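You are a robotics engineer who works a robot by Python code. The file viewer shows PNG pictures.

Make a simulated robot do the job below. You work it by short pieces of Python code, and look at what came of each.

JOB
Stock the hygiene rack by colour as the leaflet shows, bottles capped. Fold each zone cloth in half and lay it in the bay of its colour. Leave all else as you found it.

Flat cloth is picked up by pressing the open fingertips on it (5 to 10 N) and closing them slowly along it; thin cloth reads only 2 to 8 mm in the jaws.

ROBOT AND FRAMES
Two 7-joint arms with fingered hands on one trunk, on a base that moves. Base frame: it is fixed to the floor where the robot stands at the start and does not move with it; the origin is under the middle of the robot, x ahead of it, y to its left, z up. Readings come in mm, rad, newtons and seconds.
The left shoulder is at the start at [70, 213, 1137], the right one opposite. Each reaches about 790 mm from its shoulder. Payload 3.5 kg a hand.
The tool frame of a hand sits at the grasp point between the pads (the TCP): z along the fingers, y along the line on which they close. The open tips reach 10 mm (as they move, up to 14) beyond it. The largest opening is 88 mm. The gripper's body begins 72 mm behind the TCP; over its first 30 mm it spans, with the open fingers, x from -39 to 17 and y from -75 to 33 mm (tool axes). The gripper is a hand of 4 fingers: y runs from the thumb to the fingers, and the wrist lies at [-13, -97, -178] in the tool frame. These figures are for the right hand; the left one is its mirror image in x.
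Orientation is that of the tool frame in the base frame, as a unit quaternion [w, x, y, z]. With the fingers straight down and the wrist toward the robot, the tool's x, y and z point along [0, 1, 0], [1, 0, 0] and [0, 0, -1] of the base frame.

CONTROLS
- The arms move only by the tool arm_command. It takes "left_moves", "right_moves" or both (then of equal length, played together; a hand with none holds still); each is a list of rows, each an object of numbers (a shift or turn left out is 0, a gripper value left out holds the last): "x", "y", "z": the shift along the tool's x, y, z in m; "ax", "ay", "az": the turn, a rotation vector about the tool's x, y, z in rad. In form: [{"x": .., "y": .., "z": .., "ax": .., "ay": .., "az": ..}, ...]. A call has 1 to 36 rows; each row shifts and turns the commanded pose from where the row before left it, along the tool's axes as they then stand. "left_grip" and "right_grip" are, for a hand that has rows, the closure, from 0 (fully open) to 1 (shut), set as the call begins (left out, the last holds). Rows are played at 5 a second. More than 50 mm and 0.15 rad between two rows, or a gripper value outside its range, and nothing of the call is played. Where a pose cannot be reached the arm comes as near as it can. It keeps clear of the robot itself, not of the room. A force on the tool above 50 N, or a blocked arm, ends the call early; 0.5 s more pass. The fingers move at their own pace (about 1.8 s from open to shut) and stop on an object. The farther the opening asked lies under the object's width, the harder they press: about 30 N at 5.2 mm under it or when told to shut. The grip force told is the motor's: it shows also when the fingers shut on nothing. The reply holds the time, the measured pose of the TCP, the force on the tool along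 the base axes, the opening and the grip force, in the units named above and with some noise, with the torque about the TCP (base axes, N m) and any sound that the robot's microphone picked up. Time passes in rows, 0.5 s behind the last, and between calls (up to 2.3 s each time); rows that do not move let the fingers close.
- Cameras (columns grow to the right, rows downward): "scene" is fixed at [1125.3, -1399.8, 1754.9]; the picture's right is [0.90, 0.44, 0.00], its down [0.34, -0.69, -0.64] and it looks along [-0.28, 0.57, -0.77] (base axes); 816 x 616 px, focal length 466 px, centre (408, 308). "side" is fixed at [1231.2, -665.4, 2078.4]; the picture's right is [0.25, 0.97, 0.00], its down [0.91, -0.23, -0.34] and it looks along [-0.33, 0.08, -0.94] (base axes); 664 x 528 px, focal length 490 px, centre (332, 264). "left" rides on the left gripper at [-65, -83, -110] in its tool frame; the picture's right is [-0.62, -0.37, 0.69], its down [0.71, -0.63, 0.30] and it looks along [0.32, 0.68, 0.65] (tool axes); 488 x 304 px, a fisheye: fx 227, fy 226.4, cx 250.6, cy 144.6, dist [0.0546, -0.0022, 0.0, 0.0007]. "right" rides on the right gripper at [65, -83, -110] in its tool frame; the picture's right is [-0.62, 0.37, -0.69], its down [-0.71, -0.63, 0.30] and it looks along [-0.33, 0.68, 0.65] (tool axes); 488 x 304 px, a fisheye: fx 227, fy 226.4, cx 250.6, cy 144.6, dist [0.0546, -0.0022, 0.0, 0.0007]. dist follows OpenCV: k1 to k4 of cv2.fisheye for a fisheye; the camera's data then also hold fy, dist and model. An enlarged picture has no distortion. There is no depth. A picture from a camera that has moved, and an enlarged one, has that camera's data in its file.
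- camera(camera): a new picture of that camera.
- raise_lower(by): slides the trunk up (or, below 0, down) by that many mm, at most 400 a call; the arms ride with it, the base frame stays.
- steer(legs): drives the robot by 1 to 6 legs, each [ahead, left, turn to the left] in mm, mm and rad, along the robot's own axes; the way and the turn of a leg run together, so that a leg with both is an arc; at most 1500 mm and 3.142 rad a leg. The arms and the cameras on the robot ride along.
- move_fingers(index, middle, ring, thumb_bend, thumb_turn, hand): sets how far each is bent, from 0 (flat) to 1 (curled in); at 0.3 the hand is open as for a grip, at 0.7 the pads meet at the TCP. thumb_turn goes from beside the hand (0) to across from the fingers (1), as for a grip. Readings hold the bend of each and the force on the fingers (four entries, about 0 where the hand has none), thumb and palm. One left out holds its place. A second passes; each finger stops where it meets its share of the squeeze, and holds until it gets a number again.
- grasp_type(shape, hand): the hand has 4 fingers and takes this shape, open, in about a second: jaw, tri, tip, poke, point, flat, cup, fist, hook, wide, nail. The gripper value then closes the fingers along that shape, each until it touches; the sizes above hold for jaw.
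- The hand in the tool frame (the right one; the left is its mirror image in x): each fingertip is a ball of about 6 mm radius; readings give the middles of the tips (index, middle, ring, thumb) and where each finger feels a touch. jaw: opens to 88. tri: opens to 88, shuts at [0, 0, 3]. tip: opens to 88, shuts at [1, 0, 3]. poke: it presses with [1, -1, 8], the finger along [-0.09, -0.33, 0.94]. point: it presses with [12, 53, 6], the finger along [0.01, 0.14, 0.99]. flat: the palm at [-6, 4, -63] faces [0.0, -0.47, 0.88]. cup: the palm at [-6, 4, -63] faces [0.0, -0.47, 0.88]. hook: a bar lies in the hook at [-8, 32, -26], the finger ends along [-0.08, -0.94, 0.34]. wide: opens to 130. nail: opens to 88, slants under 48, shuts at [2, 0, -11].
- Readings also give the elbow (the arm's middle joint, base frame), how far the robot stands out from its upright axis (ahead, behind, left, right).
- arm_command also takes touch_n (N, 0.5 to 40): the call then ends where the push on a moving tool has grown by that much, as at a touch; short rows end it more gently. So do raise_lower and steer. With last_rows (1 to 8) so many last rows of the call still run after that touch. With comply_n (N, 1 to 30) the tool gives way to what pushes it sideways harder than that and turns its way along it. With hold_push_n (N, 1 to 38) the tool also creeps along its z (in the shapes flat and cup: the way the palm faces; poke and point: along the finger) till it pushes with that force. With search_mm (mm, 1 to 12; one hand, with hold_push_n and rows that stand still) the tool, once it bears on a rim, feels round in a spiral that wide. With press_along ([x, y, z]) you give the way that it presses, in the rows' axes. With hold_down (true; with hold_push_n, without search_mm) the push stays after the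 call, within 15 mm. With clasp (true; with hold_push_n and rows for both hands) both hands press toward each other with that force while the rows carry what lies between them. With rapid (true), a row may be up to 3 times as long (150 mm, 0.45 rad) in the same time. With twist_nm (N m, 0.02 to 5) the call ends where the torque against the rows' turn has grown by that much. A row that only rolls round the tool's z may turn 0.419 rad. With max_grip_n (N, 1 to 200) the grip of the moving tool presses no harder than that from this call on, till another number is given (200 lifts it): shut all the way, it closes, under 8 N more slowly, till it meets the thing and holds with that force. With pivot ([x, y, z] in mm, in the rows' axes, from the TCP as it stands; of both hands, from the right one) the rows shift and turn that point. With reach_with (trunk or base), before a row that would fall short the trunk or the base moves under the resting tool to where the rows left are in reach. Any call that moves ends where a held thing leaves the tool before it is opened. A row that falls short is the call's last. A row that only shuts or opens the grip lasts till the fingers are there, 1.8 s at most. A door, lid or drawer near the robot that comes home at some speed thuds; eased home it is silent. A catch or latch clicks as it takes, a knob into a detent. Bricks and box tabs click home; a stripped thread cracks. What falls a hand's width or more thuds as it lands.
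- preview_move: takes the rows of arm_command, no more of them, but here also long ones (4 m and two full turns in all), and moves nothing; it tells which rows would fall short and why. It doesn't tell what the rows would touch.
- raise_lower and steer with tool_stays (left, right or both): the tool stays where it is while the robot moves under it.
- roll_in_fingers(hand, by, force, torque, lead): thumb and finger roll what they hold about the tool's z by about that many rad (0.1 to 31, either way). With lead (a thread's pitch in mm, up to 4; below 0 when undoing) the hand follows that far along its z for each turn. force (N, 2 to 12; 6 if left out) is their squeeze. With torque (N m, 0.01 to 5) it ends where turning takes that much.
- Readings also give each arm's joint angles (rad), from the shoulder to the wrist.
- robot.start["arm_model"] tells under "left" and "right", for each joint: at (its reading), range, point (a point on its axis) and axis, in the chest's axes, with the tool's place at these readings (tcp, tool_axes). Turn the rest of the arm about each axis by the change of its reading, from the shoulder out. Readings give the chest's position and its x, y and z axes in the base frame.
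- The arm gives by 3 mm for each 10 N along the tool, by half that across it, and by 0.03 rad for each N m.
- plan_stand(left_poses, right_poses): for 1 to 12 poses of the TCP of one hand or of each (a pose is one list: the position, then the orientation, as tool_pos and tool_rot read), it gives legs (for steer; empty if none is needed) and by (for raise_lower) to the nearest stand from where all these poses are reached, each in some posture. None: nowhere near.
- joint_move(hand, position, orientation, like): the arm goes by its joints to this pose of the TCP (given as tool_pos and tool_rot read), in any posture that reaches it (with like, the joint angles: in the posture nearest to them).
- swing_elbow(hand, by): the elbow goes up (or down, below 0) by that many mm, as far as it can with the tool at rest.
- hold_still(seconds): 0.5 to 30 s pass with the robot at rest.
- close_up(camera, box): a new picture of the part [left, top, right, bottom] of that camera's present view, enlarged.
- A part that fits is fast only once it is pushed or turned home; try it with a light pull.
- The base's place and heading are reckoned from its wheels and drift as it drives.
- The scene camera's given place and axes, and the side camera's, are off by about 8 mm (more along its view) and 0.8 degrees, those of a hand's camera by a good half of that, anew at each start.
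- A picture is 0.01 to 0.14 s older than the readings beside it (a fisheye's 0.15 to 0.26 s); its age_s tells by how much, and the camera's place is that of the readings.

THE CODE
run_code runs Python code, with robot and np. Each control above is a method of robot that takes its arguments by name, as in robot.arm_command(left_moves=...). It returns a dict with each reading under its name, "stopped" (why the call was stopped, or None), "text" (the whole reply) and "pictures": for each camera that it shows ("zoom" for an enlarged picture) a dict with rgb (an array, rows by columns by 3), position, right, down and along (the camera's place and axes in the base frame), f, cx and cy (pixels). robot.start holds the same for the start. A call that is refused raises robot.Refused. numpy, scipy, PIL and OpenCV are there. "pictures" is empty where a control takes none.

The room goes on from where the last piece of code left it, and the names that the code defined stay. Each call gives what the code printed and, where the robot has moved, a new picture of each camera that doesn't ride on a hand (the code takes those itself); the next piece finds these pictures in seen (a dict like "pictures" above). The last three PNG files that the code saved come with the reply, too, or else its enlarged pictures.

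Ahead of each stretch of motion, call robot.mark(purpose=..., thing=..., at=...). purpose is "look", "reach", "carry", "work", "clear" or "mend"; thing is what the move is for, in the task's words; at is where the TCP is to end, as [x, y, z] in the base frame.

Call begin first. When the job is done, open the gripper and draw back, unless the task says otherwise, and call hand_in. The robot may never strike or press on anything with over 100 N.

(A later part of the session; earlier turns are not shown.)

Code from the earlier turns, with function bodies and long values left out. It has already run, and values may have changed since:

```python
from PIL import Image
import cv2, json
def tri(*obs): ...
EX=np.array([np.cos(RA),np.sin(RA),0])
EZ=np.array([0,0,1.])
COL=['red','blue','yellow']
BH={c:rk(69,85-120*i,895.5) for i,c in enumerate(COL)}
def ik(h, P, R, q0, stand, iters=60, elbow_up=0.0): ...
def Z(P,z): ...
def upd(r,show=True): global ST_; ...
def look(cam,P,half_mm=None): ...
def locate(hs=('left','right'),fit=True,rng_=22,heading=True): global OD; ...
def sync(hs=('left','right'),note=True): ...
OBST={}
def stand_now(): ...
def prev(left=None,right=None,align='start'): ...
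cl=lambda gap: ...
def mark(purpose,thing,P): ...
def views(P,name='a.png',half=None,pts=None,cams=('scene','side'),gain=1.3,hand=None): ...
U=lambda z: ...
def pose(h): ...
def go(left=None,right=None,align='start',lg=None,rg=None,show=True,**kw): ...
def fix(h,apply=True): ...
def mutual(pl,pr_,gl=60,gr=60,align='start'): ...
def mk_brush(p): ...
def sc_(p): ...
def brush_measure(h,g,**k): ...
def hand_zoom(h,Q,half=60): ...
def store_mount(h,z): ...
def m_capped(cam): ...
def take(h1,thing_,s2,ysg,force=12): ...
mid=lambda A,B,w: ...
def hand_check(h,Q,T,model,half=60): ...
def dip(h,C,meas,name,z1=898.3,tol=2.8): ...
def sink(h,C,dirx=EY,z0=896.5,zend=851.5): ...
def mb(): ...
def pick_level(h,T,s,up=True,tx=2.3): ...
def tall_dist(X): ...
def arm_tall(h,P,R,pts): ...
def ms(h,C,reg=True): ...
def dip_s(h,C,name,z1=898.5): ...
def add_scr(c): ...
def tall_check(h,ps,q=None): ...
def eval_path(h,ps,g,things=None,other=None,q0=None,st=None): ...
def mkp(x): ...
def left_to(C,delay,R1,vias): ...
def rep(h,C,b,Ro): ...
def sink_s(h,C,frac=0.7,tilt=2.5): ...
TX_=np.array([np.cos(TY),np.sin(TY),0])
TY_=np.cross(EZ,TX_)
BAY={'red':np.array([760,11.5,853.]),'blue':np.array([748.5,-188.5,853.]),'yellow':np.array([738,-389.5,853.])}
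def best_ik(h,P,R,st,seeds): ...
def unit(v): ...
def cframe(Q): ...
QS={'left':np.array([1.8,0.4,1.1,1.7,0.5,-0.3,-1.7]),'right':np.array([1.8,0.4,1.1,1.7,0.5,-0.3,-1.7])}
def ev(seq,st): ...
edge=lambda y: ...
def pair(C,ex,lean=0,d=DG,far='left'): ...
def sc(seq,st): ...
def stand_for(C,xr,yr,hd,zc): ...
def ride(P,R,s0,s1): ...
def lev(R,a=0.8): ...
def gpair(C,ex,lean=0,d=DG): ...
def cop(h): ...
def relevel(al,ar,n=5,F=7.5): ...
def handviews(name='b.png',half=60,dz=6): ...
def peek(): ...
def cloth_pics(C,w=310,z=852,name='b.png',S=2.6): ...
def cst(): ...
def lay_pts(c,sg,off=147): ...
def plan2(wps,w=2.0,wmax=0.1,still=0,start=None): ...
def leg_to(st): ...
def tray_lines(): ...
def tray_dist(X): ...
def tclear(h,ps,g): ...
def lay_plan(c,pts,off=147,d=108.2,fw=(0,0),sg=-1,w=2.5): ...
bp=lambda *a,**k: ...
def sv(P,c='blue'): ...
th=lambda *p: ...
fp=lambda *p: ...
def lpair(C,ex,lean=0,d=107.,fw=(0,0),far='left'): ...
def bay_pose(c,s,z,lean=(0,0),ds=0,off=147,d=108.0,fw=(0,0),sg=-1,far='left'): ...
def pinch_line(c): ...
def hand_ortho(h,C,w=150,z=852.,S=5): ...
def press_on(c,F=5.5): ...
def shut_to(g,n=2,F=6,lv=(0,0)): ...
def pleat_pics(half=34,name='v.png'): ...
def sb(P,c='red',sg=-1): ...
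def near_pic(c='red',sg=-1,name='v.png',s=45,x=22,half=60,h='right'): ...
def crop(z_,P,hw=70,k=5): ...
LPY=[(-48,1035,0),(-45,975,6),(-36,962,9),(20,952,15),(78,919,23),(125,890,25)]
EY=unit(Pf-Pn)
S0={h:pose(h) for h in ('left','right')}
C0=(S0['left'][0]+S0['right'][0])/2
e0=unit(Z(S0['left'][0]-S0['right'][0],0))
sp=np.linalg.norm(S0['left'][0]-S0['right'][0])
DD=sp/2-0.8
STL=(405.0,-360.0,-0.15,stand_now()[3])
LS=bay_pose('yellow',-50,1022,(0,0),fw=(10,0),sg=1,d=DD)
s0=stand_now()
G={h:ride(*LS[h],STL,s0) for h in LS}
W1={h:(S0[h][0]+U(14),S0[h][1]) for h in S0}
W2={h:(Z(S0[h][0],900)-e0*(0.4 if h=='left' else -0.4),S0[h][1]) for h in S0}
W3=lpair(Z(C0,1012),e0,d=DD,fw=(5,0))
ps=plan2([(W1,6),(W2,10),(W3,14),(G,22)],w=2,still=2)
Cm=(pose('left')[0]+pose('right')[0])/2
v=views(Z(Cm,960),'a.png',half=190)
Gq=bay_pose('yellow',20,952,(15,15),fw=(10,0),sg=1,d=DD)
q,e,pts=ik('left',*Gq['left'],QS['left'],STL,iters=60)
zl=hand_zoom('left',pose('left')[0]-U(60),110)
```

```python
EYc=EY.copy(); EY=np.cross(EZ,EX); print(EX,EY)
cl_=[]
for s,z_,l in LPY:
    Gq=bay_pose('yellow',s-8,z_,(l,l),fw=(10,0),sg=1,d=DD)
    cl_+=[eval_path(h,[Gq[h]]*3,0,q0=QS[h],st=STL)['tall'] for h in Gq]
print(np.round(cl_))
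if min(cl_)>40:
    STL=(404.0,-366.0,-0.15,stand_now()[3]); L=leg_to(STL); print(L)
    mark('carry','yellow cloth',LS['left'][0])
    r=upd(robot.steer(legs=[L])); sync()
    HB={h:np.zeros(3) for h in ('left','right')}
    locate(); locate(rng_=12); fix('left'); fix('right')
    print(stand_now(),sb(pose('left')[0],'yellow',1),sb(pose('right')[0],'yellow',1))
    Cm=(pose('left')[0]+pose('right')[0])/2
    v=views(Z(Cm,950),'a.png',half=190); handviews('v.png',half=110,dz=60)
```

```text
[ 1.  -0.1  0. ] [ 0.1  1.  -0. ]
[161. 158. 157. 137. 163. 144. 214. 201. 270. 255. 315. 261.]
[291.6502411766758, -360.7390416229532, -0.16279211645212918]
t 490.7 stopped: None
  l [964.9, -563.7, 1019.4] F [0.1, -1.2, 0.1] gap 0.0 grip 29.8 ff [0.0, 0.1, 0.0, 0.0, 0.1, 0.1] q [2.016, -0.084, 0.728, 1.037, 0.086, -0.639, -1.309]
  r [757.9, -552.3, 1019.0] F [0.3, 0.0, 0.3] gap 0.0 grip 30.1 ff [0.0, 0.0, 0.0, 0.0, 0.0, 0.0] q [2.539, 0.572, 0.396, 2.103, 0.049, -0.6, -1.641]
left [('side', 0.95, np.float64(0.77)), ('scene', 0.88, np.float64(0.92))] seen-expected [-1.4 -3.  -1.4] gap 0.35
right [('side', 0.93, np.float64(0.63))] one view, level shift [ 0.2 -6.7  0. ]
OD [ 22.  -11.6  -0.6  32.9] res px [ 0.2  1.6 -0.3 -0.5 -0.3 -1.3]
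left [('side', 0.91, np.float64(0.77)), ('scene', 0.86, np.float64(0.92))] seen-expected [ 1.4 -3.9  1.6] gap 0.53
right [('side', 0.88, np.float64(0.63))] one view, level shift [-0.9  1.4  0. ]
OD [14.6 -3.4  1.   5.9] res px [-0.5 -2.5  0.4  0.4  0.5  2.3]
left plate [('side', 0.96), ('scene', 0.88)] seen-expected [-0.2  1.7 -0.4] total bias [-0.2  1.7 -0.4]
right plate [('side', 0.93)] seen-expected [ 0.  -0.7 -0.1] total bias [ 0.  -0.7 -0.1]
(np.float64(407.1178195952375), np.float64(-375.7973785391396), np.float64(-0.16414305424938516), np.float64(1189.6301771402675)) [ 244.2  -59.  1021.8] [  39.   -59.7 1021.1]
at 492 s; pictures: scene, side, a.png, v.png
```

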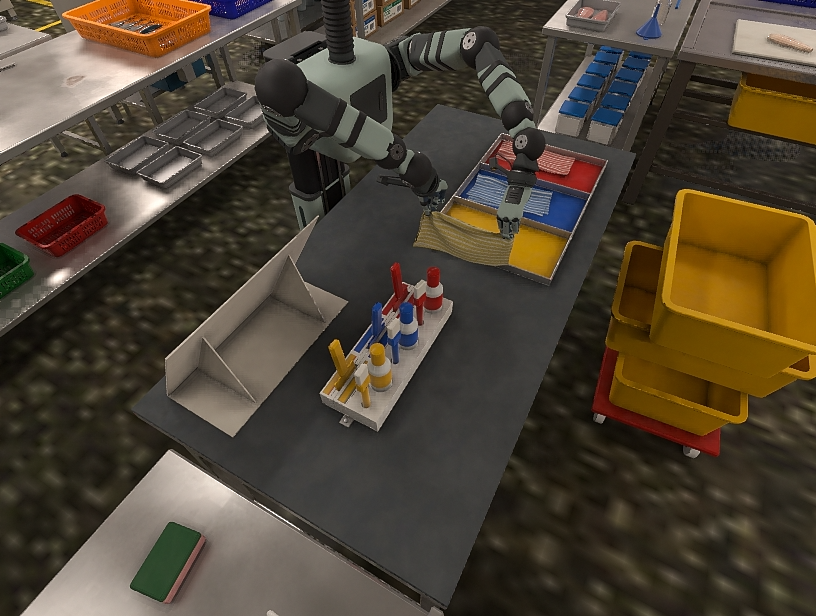

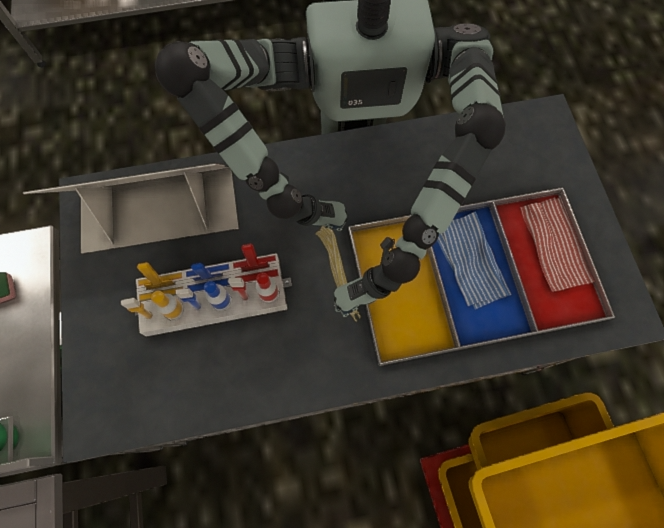

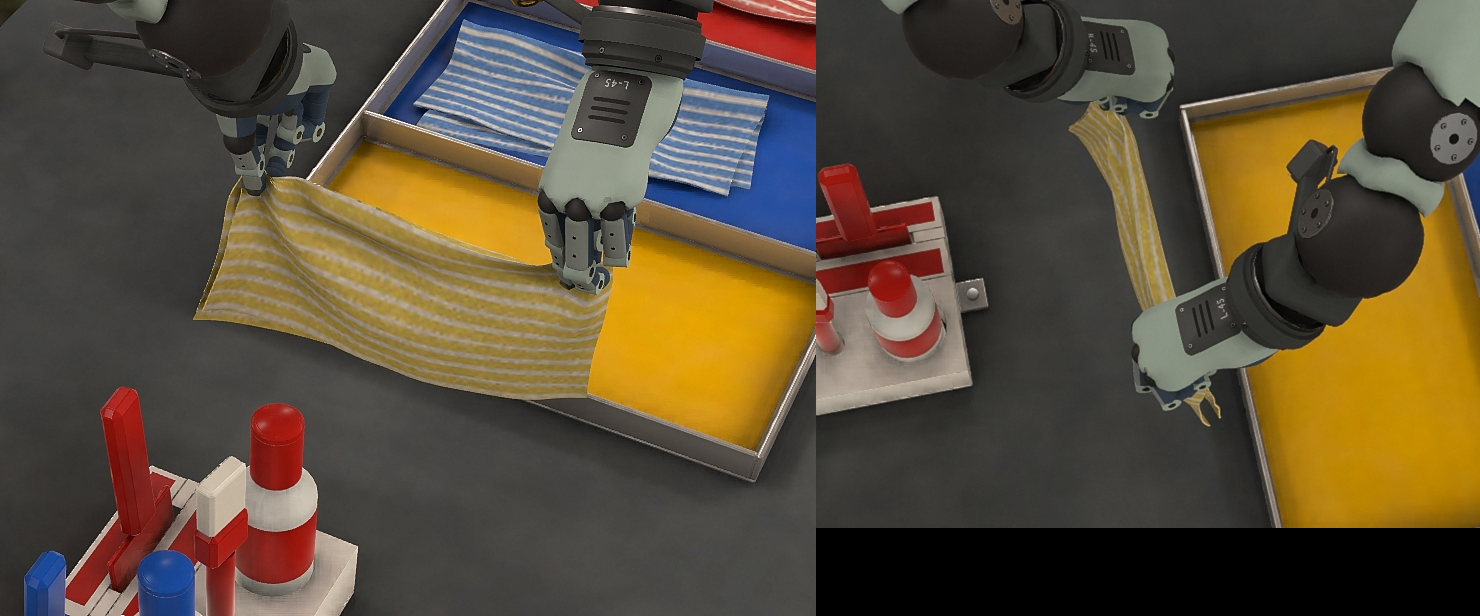

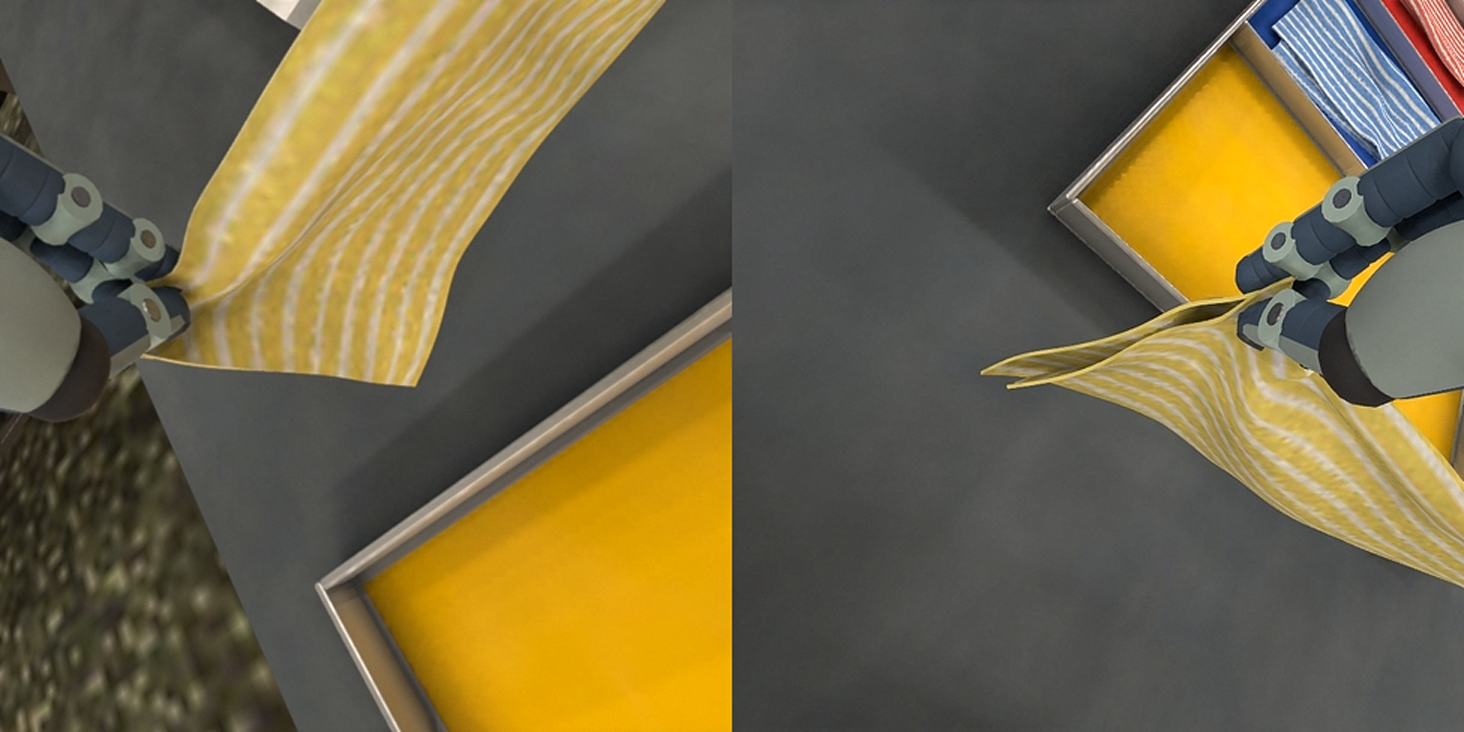

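```python
OFFY=152
ybp=lambda s,z_,l,**k: bay_pose('yellow',s,z_,l if isinstance(l,tuple) else (l,l),fw=(10,0),sg=1,d=DD,off=OFFY,**k)
LP=[(-56,978,4),(-42,962,8),(20,954,15),(80,922,22),(128,893,26)]
seq=[ybp(*p_) for p_ in LP]
ps=plan2([(seq[0],14),(seq[1],12),(seq[2],13),(seq[3],13),(seq[4],11)],w=2,still=2); print(len(ps['left'])); pv=prev(**ps)
for h in ps: print(h,eval_path(h,ps[h],0),tclear(h,ps[h],2))
mutual(ps['left'],ps['right'],2,2)
```

```text
25
preview: every row is in reach
left 
left {'e': np.float64(0.055498083054512995), 'q2': np.float64(-0.060092178823749634), 'q4': np.float64(1.302393395865515), 'stand': np.float64(582.2561969968338), 'tall': np.float64(151.6458210780994), 'thing': 1000000000.0, 'lim': np.float64(0.3413378211762504), 'dq': np.float64(2.785417021819511), 'q': array([ 1.6,  0.6,  0.7,  1.2, -0.5, -0.6, -1.7])} (38.2, 882.1)
right {'e': np.float64(0.05657263775349641), 'q2': np.float64(-0.31913234557220205), 'q4': np.float64(2.107026914265769), 'stand': np.float64(305.2032014891444), 'tall': np.float64(132.83082735418475), 'thing': 1000000000.0, 'lim': np.float64(0.08229765442779796), 'dq': np.float64(3.142878031720167), 'q': array([ 2.1, -0.3,  0.7,  1.7,  0.3, -0.4, -1.2])} (37.8, 882.1)
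hand to hand (83, 2)
at 492 s; pictures: scene, side
```

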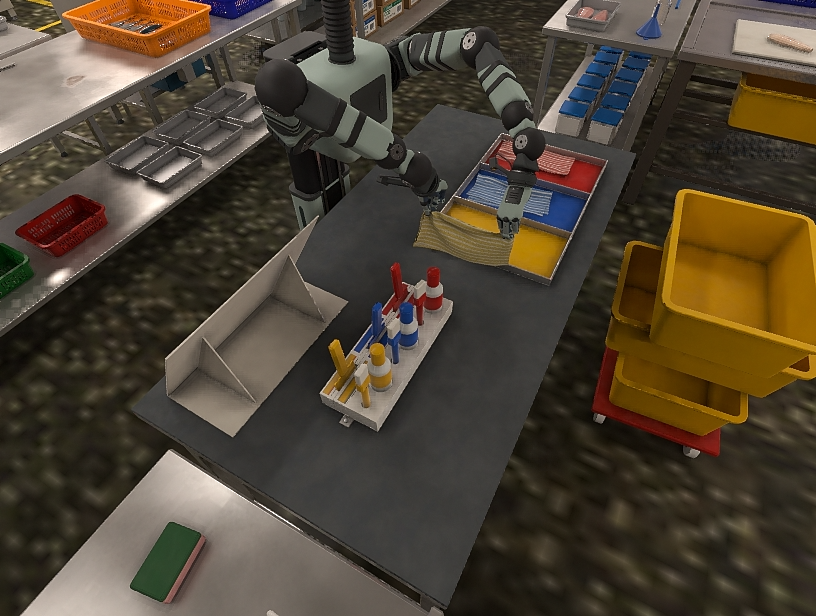

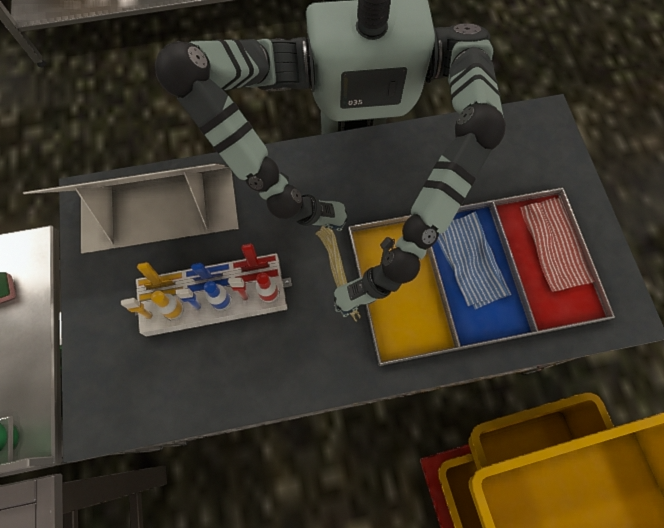

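```python
LP=[(-56,978,(6,2)),(-42,962,(11,5)),(20,954,(18,9)),(80,922,(25,14)),(126,893,(29,17))]
seq=[ybp(*p_) for p_ in LP]
ps=plan2([(seq[0],14),(seq[1],12),(seq[2],13),(seq[3],13),(seq[4],11)],w=2,still=2); pv=prev(**ps)
ev={h:eval_path(h,ps[h],0) for h in ps}; print({h:(ev[h]['q2'],tclear(h,ps[h],2)) for h in ps})
mark('carry','yellow cloth',seq[-1]['left'][0])
r=go(**ps); cst()
MY=BAY['yellow']+TX_*OFFY
a,b=cloth_pics(MY,w=330,z=856,S=2.3); handviews('v.png',half=110,dz=30)
v=views(Z(MY,870),'a.png',half=190)
```

```text
preview: every row is in reach
left 
{'left': (np.float64(-0.057780818617701554), (35.0, 881.8)), 'right': (np.float64(-0.18323604717317654), (39.2, 882.8))}
t 497.4 stopped: None {}
   left at [ 997.3 -377.1  893.3] off [ 2.9 -2.2  0.3] 0.30 deg F [-0.6, 0.2, -0.3] gap 0.0 ff [0.0, 0.0, 0.0, 0.0, 0.0, 0.0] elbow [ 782.5  -80.2 1165.6] q [1.567, 0.539, 0.735, 1.164, -0.508, -0.623, -1.651]
   right at [ 791.8 -369.2  892.5] off [ 3.7 -5.1 -0.5] 0.32 deg F [0.6, 0.7, 0.4] gap 0.0 ff [0.0, 0.1, 0.0, 0.0, 0.1, 0.0] elbow [ 699.3 -566.8 1321.4] q [2.119, -0.157, 0.71, 1.773, 0.206, -0.279, -1.25]
left meanF [-0.22, 0.14, 0.07] T [0.01, 0.02, -0.01] cop -10.0 tips [[-8.1, -0.4, 2.9], [8.2, -2.1, -0.4], [-0.9, -8.1, 1.3]] grip 29.9
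right meanF [0.16, -0.09, 0.08] T [0.04, 0.0, -0.02] cop 40.0 tips [[7.1, 1.4, 2.8], [-7.8, 0.0, 2.4], [-1.3, -9.1, 2.0]] grip 30.1
at 497 s; pictures: scene, side, b.png, v.png, a.png
```

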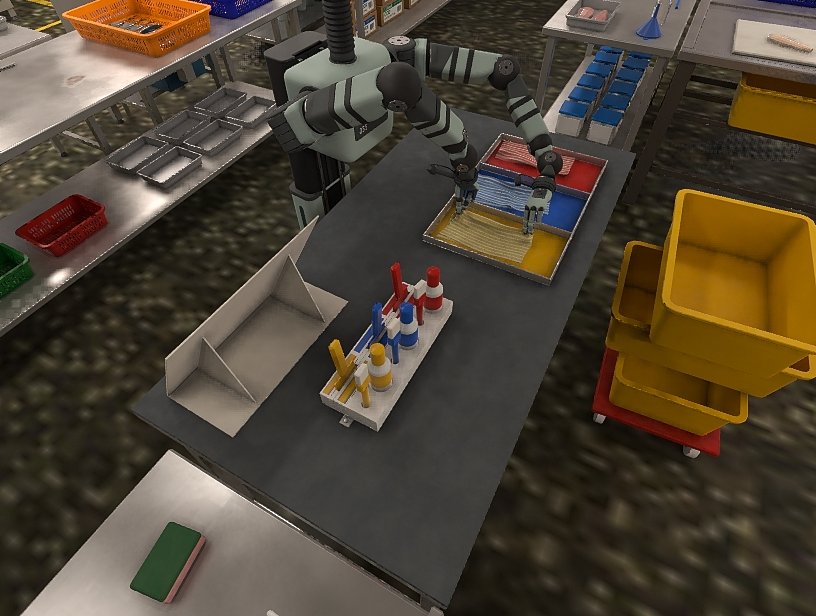

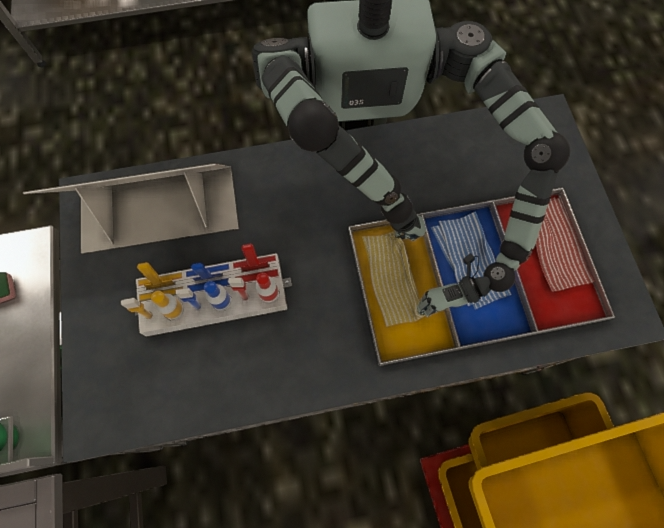

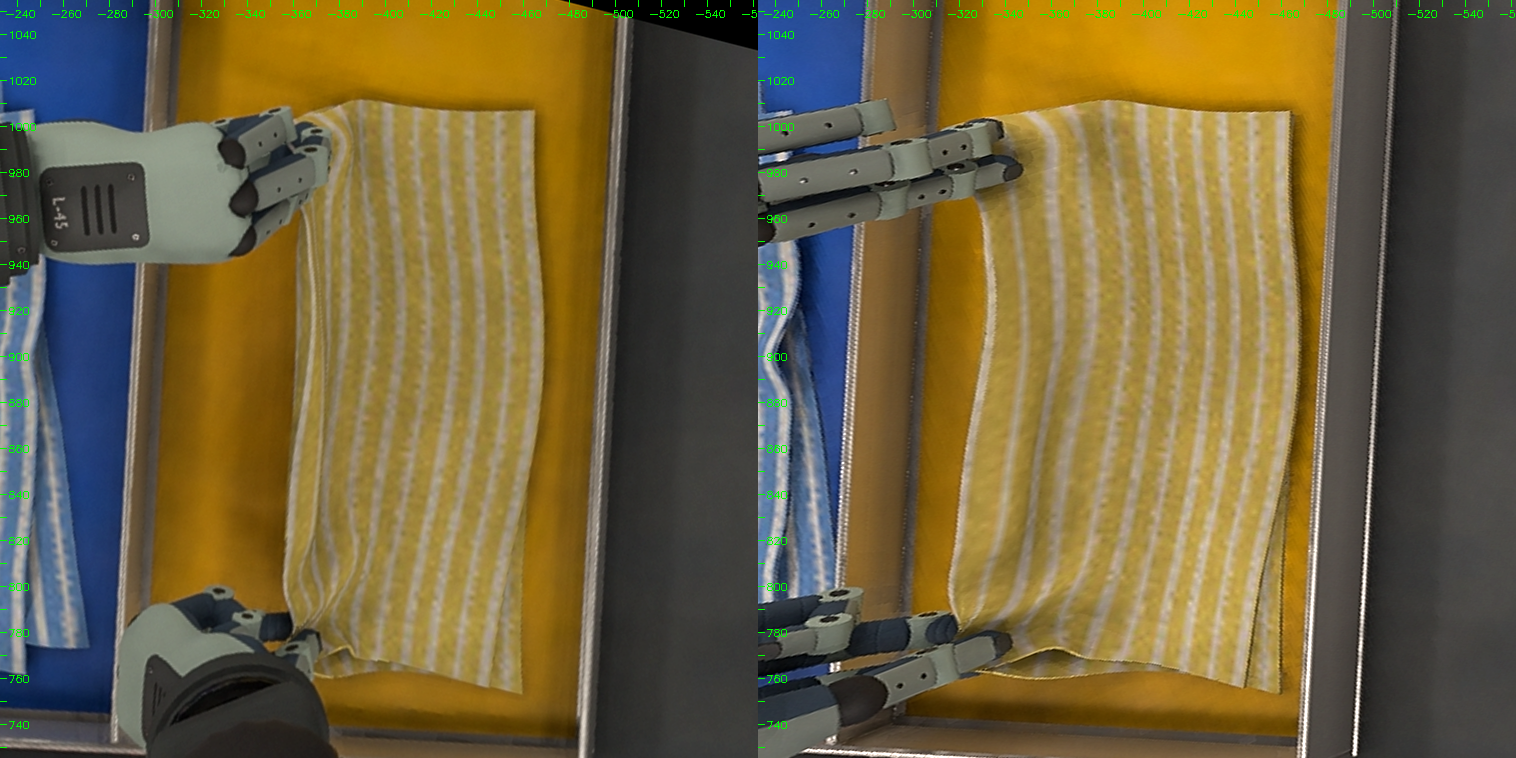

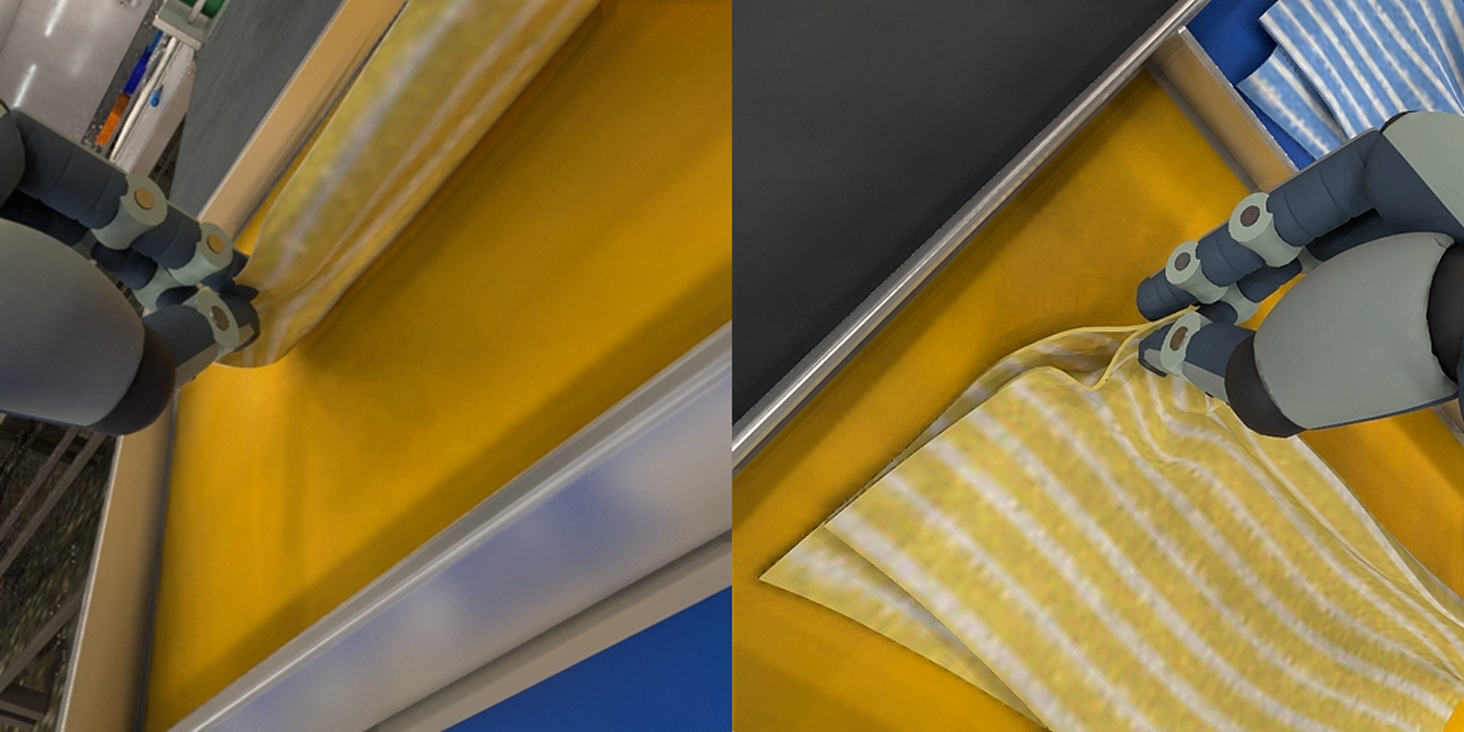

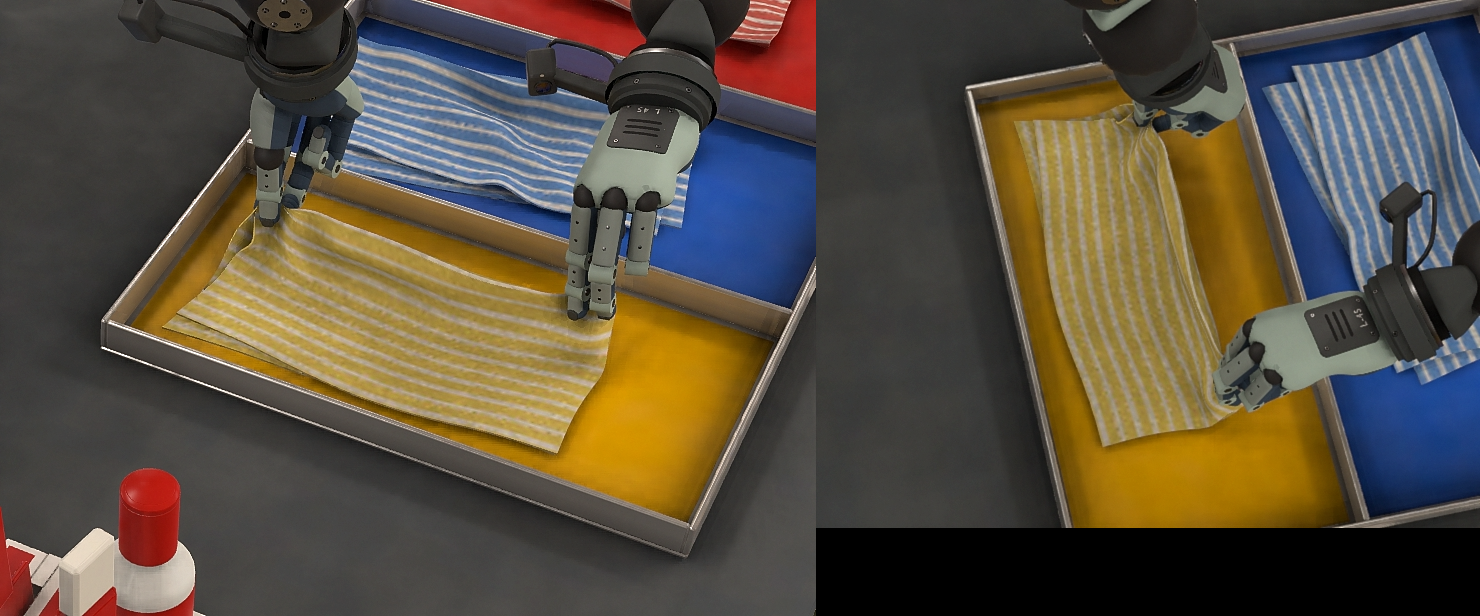

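```python
print(sb(pose('left')[0],'yellow',1),sb(pose('right')[0],'yellow',1))
off0=OFFY; OFFY=155
A=ybp(128,887,(29,17)); B=ybp(136,889,(17,11))
ps=plan2([(A,6)],w=1.2); pv=prev(**ps)
mark('carry','yellow cloth',A['left'][0]); r=go(**ps)
ps=plan2([(B,3)],w=1.5,wmax=0.05,still=1); pv=prev(**ps); print(len(ps['left']),{h:(eval_path(h,ps[h],62)['q2'],tclear(h,ps[h],62)) for h in ps})
mark('clear','yellow cloth',B['left'][0]); r=go(**ps,lg=cl(62),rg=cl(62)); cst()
a,b=cloth_pics(MY,w=330,z=856,S=2.3); handviews('v.png',half=75,dz=15); v=views(Z(MY,870),'a.png',half=170)
```

```text
[258.3 124.  893.3] [ 52.6 121.1 892.5]
preview: every row is in reach
left 
t 498.3 stopped: None {}
   left at [ 997.4 -373.3  887.2] off [-0.6 -0.7  0.5] 0.28 deg F [-0.2, -0.2, 0.7] gap 0.0 ff [0.0, 0.0, 0.0, 0.0, 0.0, 0.0] elbow [ 785.3  -80.  1162.3] q [1.545, 0.541, 0.738, 1.145, -0.525, -0.628, -1.663]
   right at [ 791.1 -362.   886.8] off [-0.1  0.6 -0.6] 0.22 deg F [-0.2, -0.4, -0.3] gap 0.0 ff [0.0, 0.0, 0.0, 0.0, 0.1, 0.0] elbow [ 701.  -560.7 1314.9] q [2.103, -0.182, 0.712, 1.752, 0.208, -0.278, -1.248]
preview: every row is in reach
left 
7 {'left': (np.float64(0.46959083509174426), (16.3, 861.8)), 'right': (np.float64(-0.16211593997600945), (17.3, 868.2))}
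t 499.8 stopped: None {}
   left at [ 998.2 -365.2  888.9] off [ 0.7 -0.4 -0.4] 0.40 deg F [0.8, 1.3, -0.5] gap 64.8 ff [0.0, 0.0, 0.1, 0.0, 0.0, 0.0] elbow [ 788.8  -93.2 1203.4] q [1.719, 0.483, 0.597, 1.246, -0.368, -0.553, -1.669]
   right at [ 791.5 -354.   888.9] off [-0.4  0.7 -0.4] 0.32 deg F [0.4, -0.1, 0.5] gap 63.7 ff [0.1, 0.0, 0.0, 0.0, 0.0, 0.0] elbow [ 705.8 -582.7 1307.5] q [2.075, -0.117, 0.712, 1.782, 0.134, -0.22, -1.292]
left meanF [-0.22, 0.14, 0.07] T [0.03, 0.0, -0.01] cop -30.0 tips [[-6.9, 37.2, 4.8], [7.1, 36.8, 3.1], [-0.1, -38.4, 2.6]] grip 0.1
right meanF [0.16, -0.09, 0.08] T [-0.03, 0.01, 0.01] cop -30.0 tips [[8.3, 37.1, 3.0], [-6.6, 36.7, 3.1], [0.0, -37.3, 2.9]] grip 0.1
at 500 s; pictures: scene, side, b.png, v.png, a.png
```

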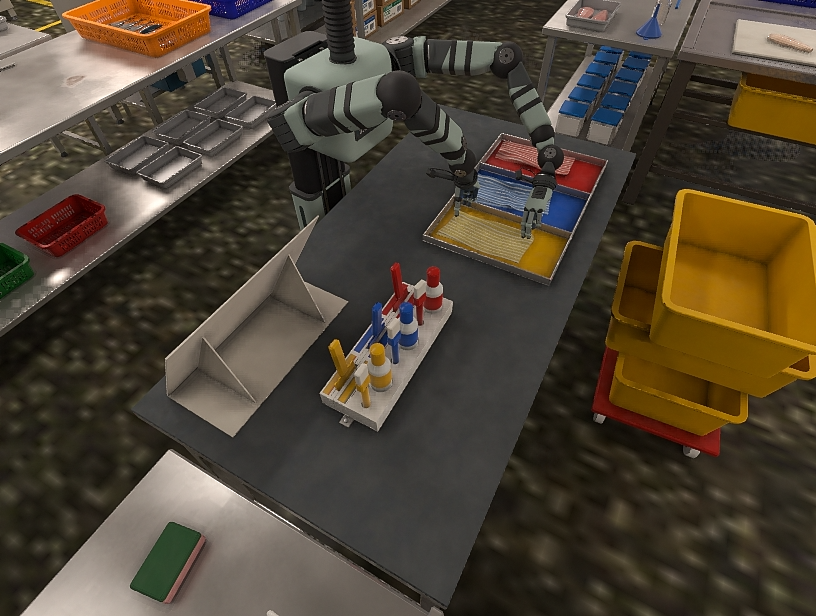

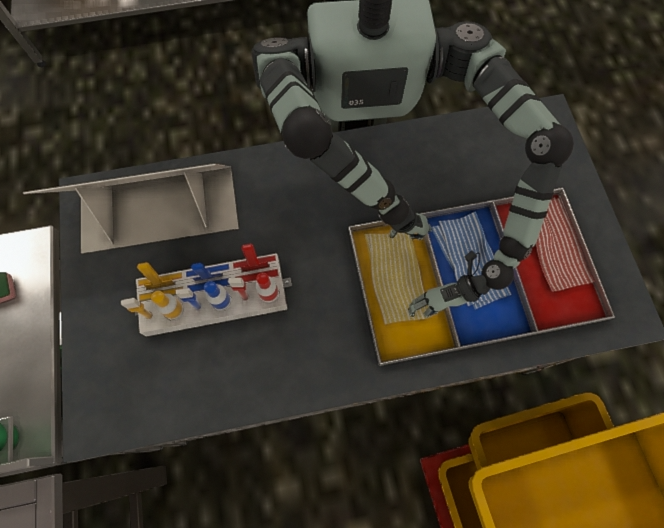

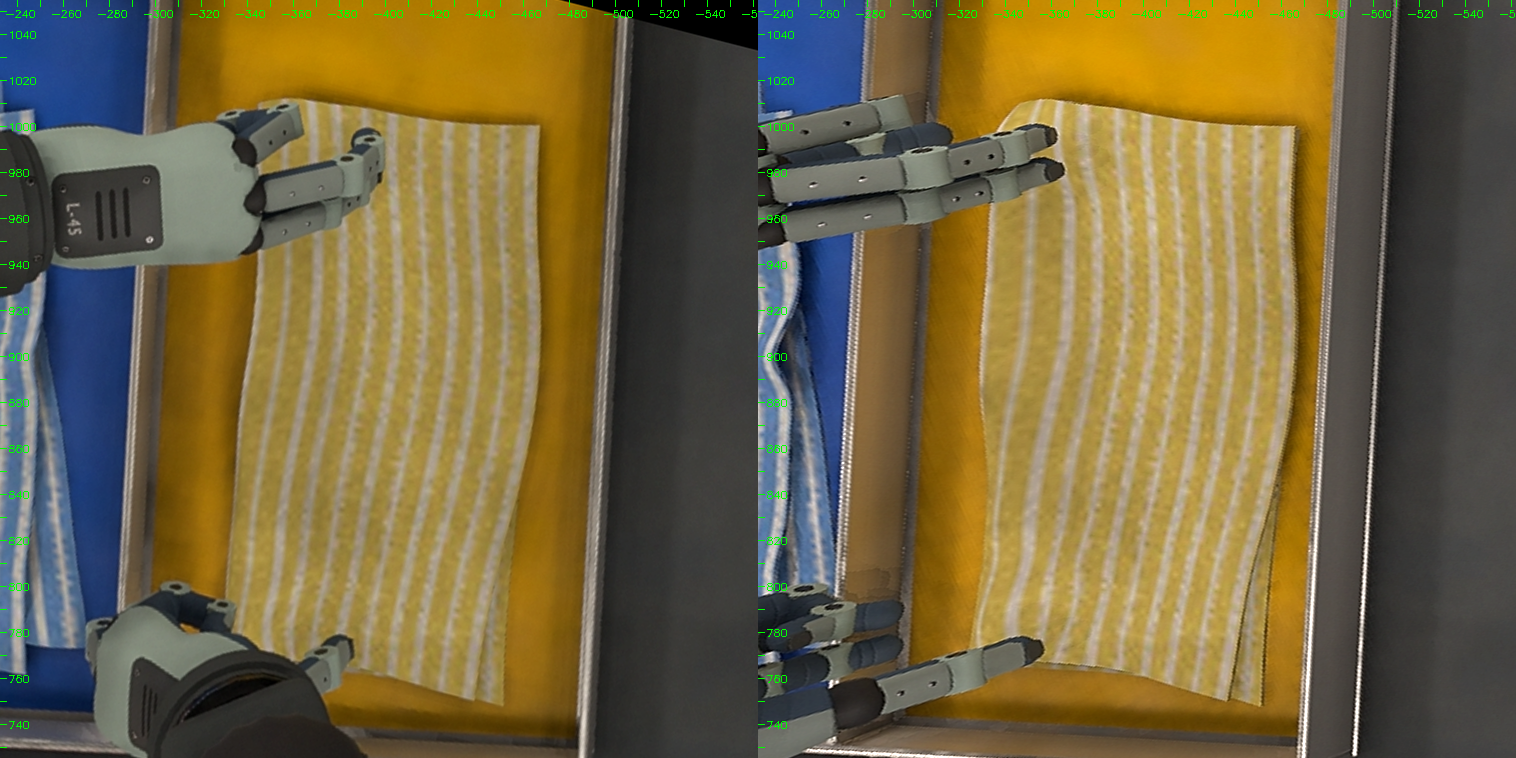

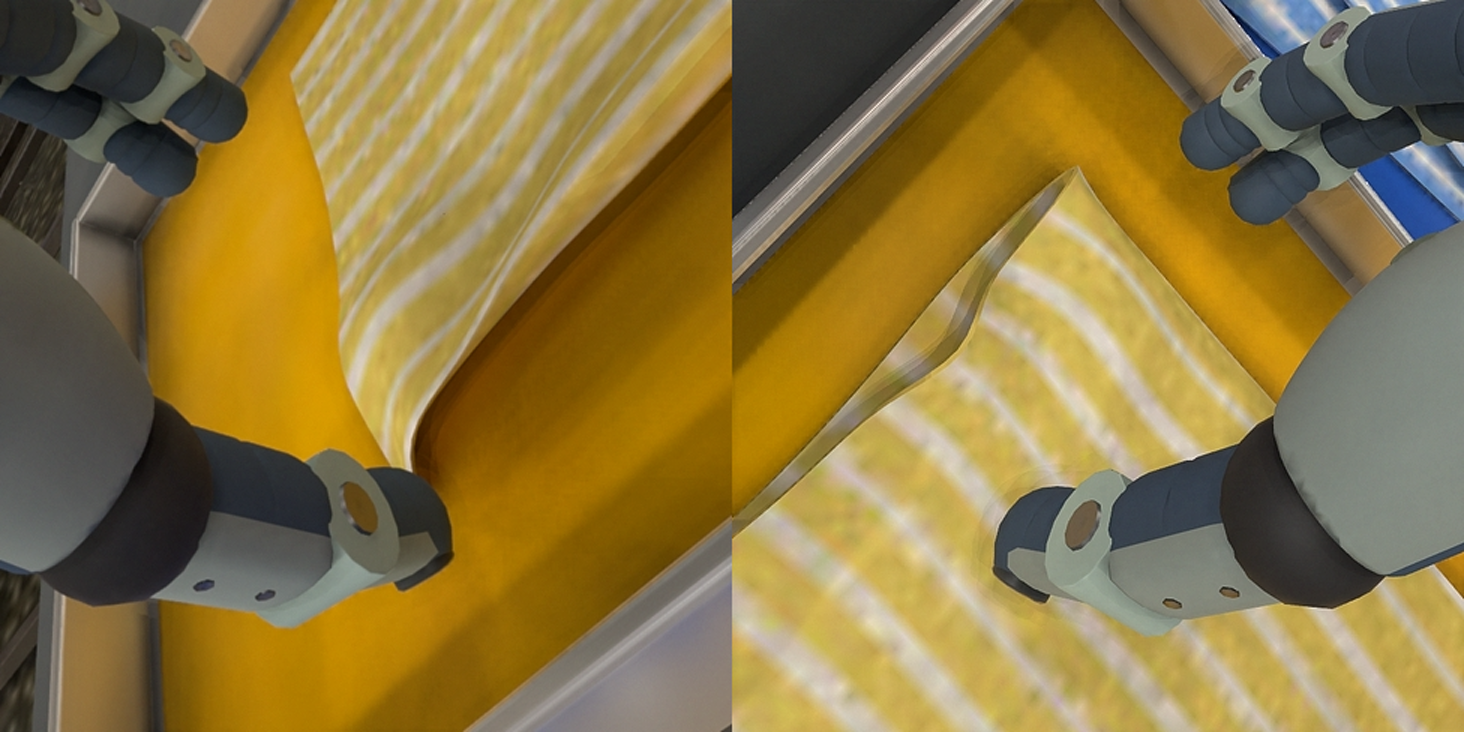

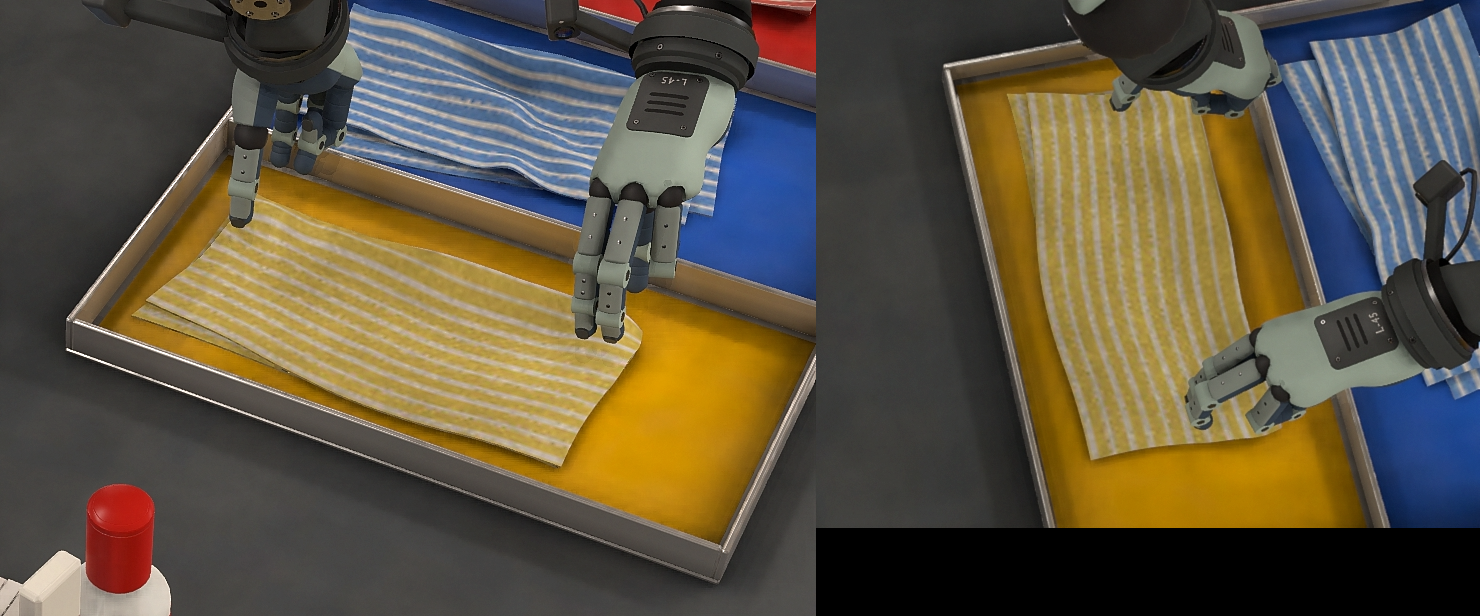

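```python
B=ybp(142,950,(8,4))
ps=plan2([(ybp(138,905,(15,10)),10),(B,16)],w=1.5); pv=prev(**ps)
mark('clear','yellow cloth',B['left'][0]); r=go(**ps)
a,b=cloth_pics(MY,w=330,z=856,S=2.3)
MBb=BAY['blue']+TX_*147
v=views(Z(MBb,860),'a.png',half=150)
zr=hand_zoom('right',Z(BAY['blue']+TX_*40-TY_*30,858),75); zl=hand_zoom('left',Z(BAY['yellow']+TX_*265-TY_*40,858),70)
Image.fromarray(np.hstack([cv2.resize(np.clip(q['rgb']*1.4,0,255).astype(np.uint8),(760,760),interpolation=cv2.INTER_CUBIC) for q in (zl,zr)])).save('v.png')
```

```text
preview: every row is in reach
left 
t 501.5 stopped: None {}
   left at [ 998.1 -359.   950.1] off [-0.6  0.3  0.3] 0.14 deg F [-0.3, -0.8, 0.2] gap 64.8 ff [0.0, 0.0, 0.1, 0.0, 0.1, 0.0] elbow [ 777.7 -106.3 1274.7] q [1.988, 0.431, 0.504, 1.381, -0.206, -0.557, -1.597]
   right at [ 791.7 -347.7  950. ] off [-0.6  1.5  0.1] 0.32 deg F [0.3, 0.1, -0.3] gap 63.7 ff [0.1, 0.1, 0.0, 0.1, 0.0, 0.1] elbow [ 688.4 -615.1 1341.8] q [2.182, 0.012, 0.768, 1.864, 0.072, -0.274, -1.276]
at 501 s; pictures: scene, side, b.png, a.png, v.png
```

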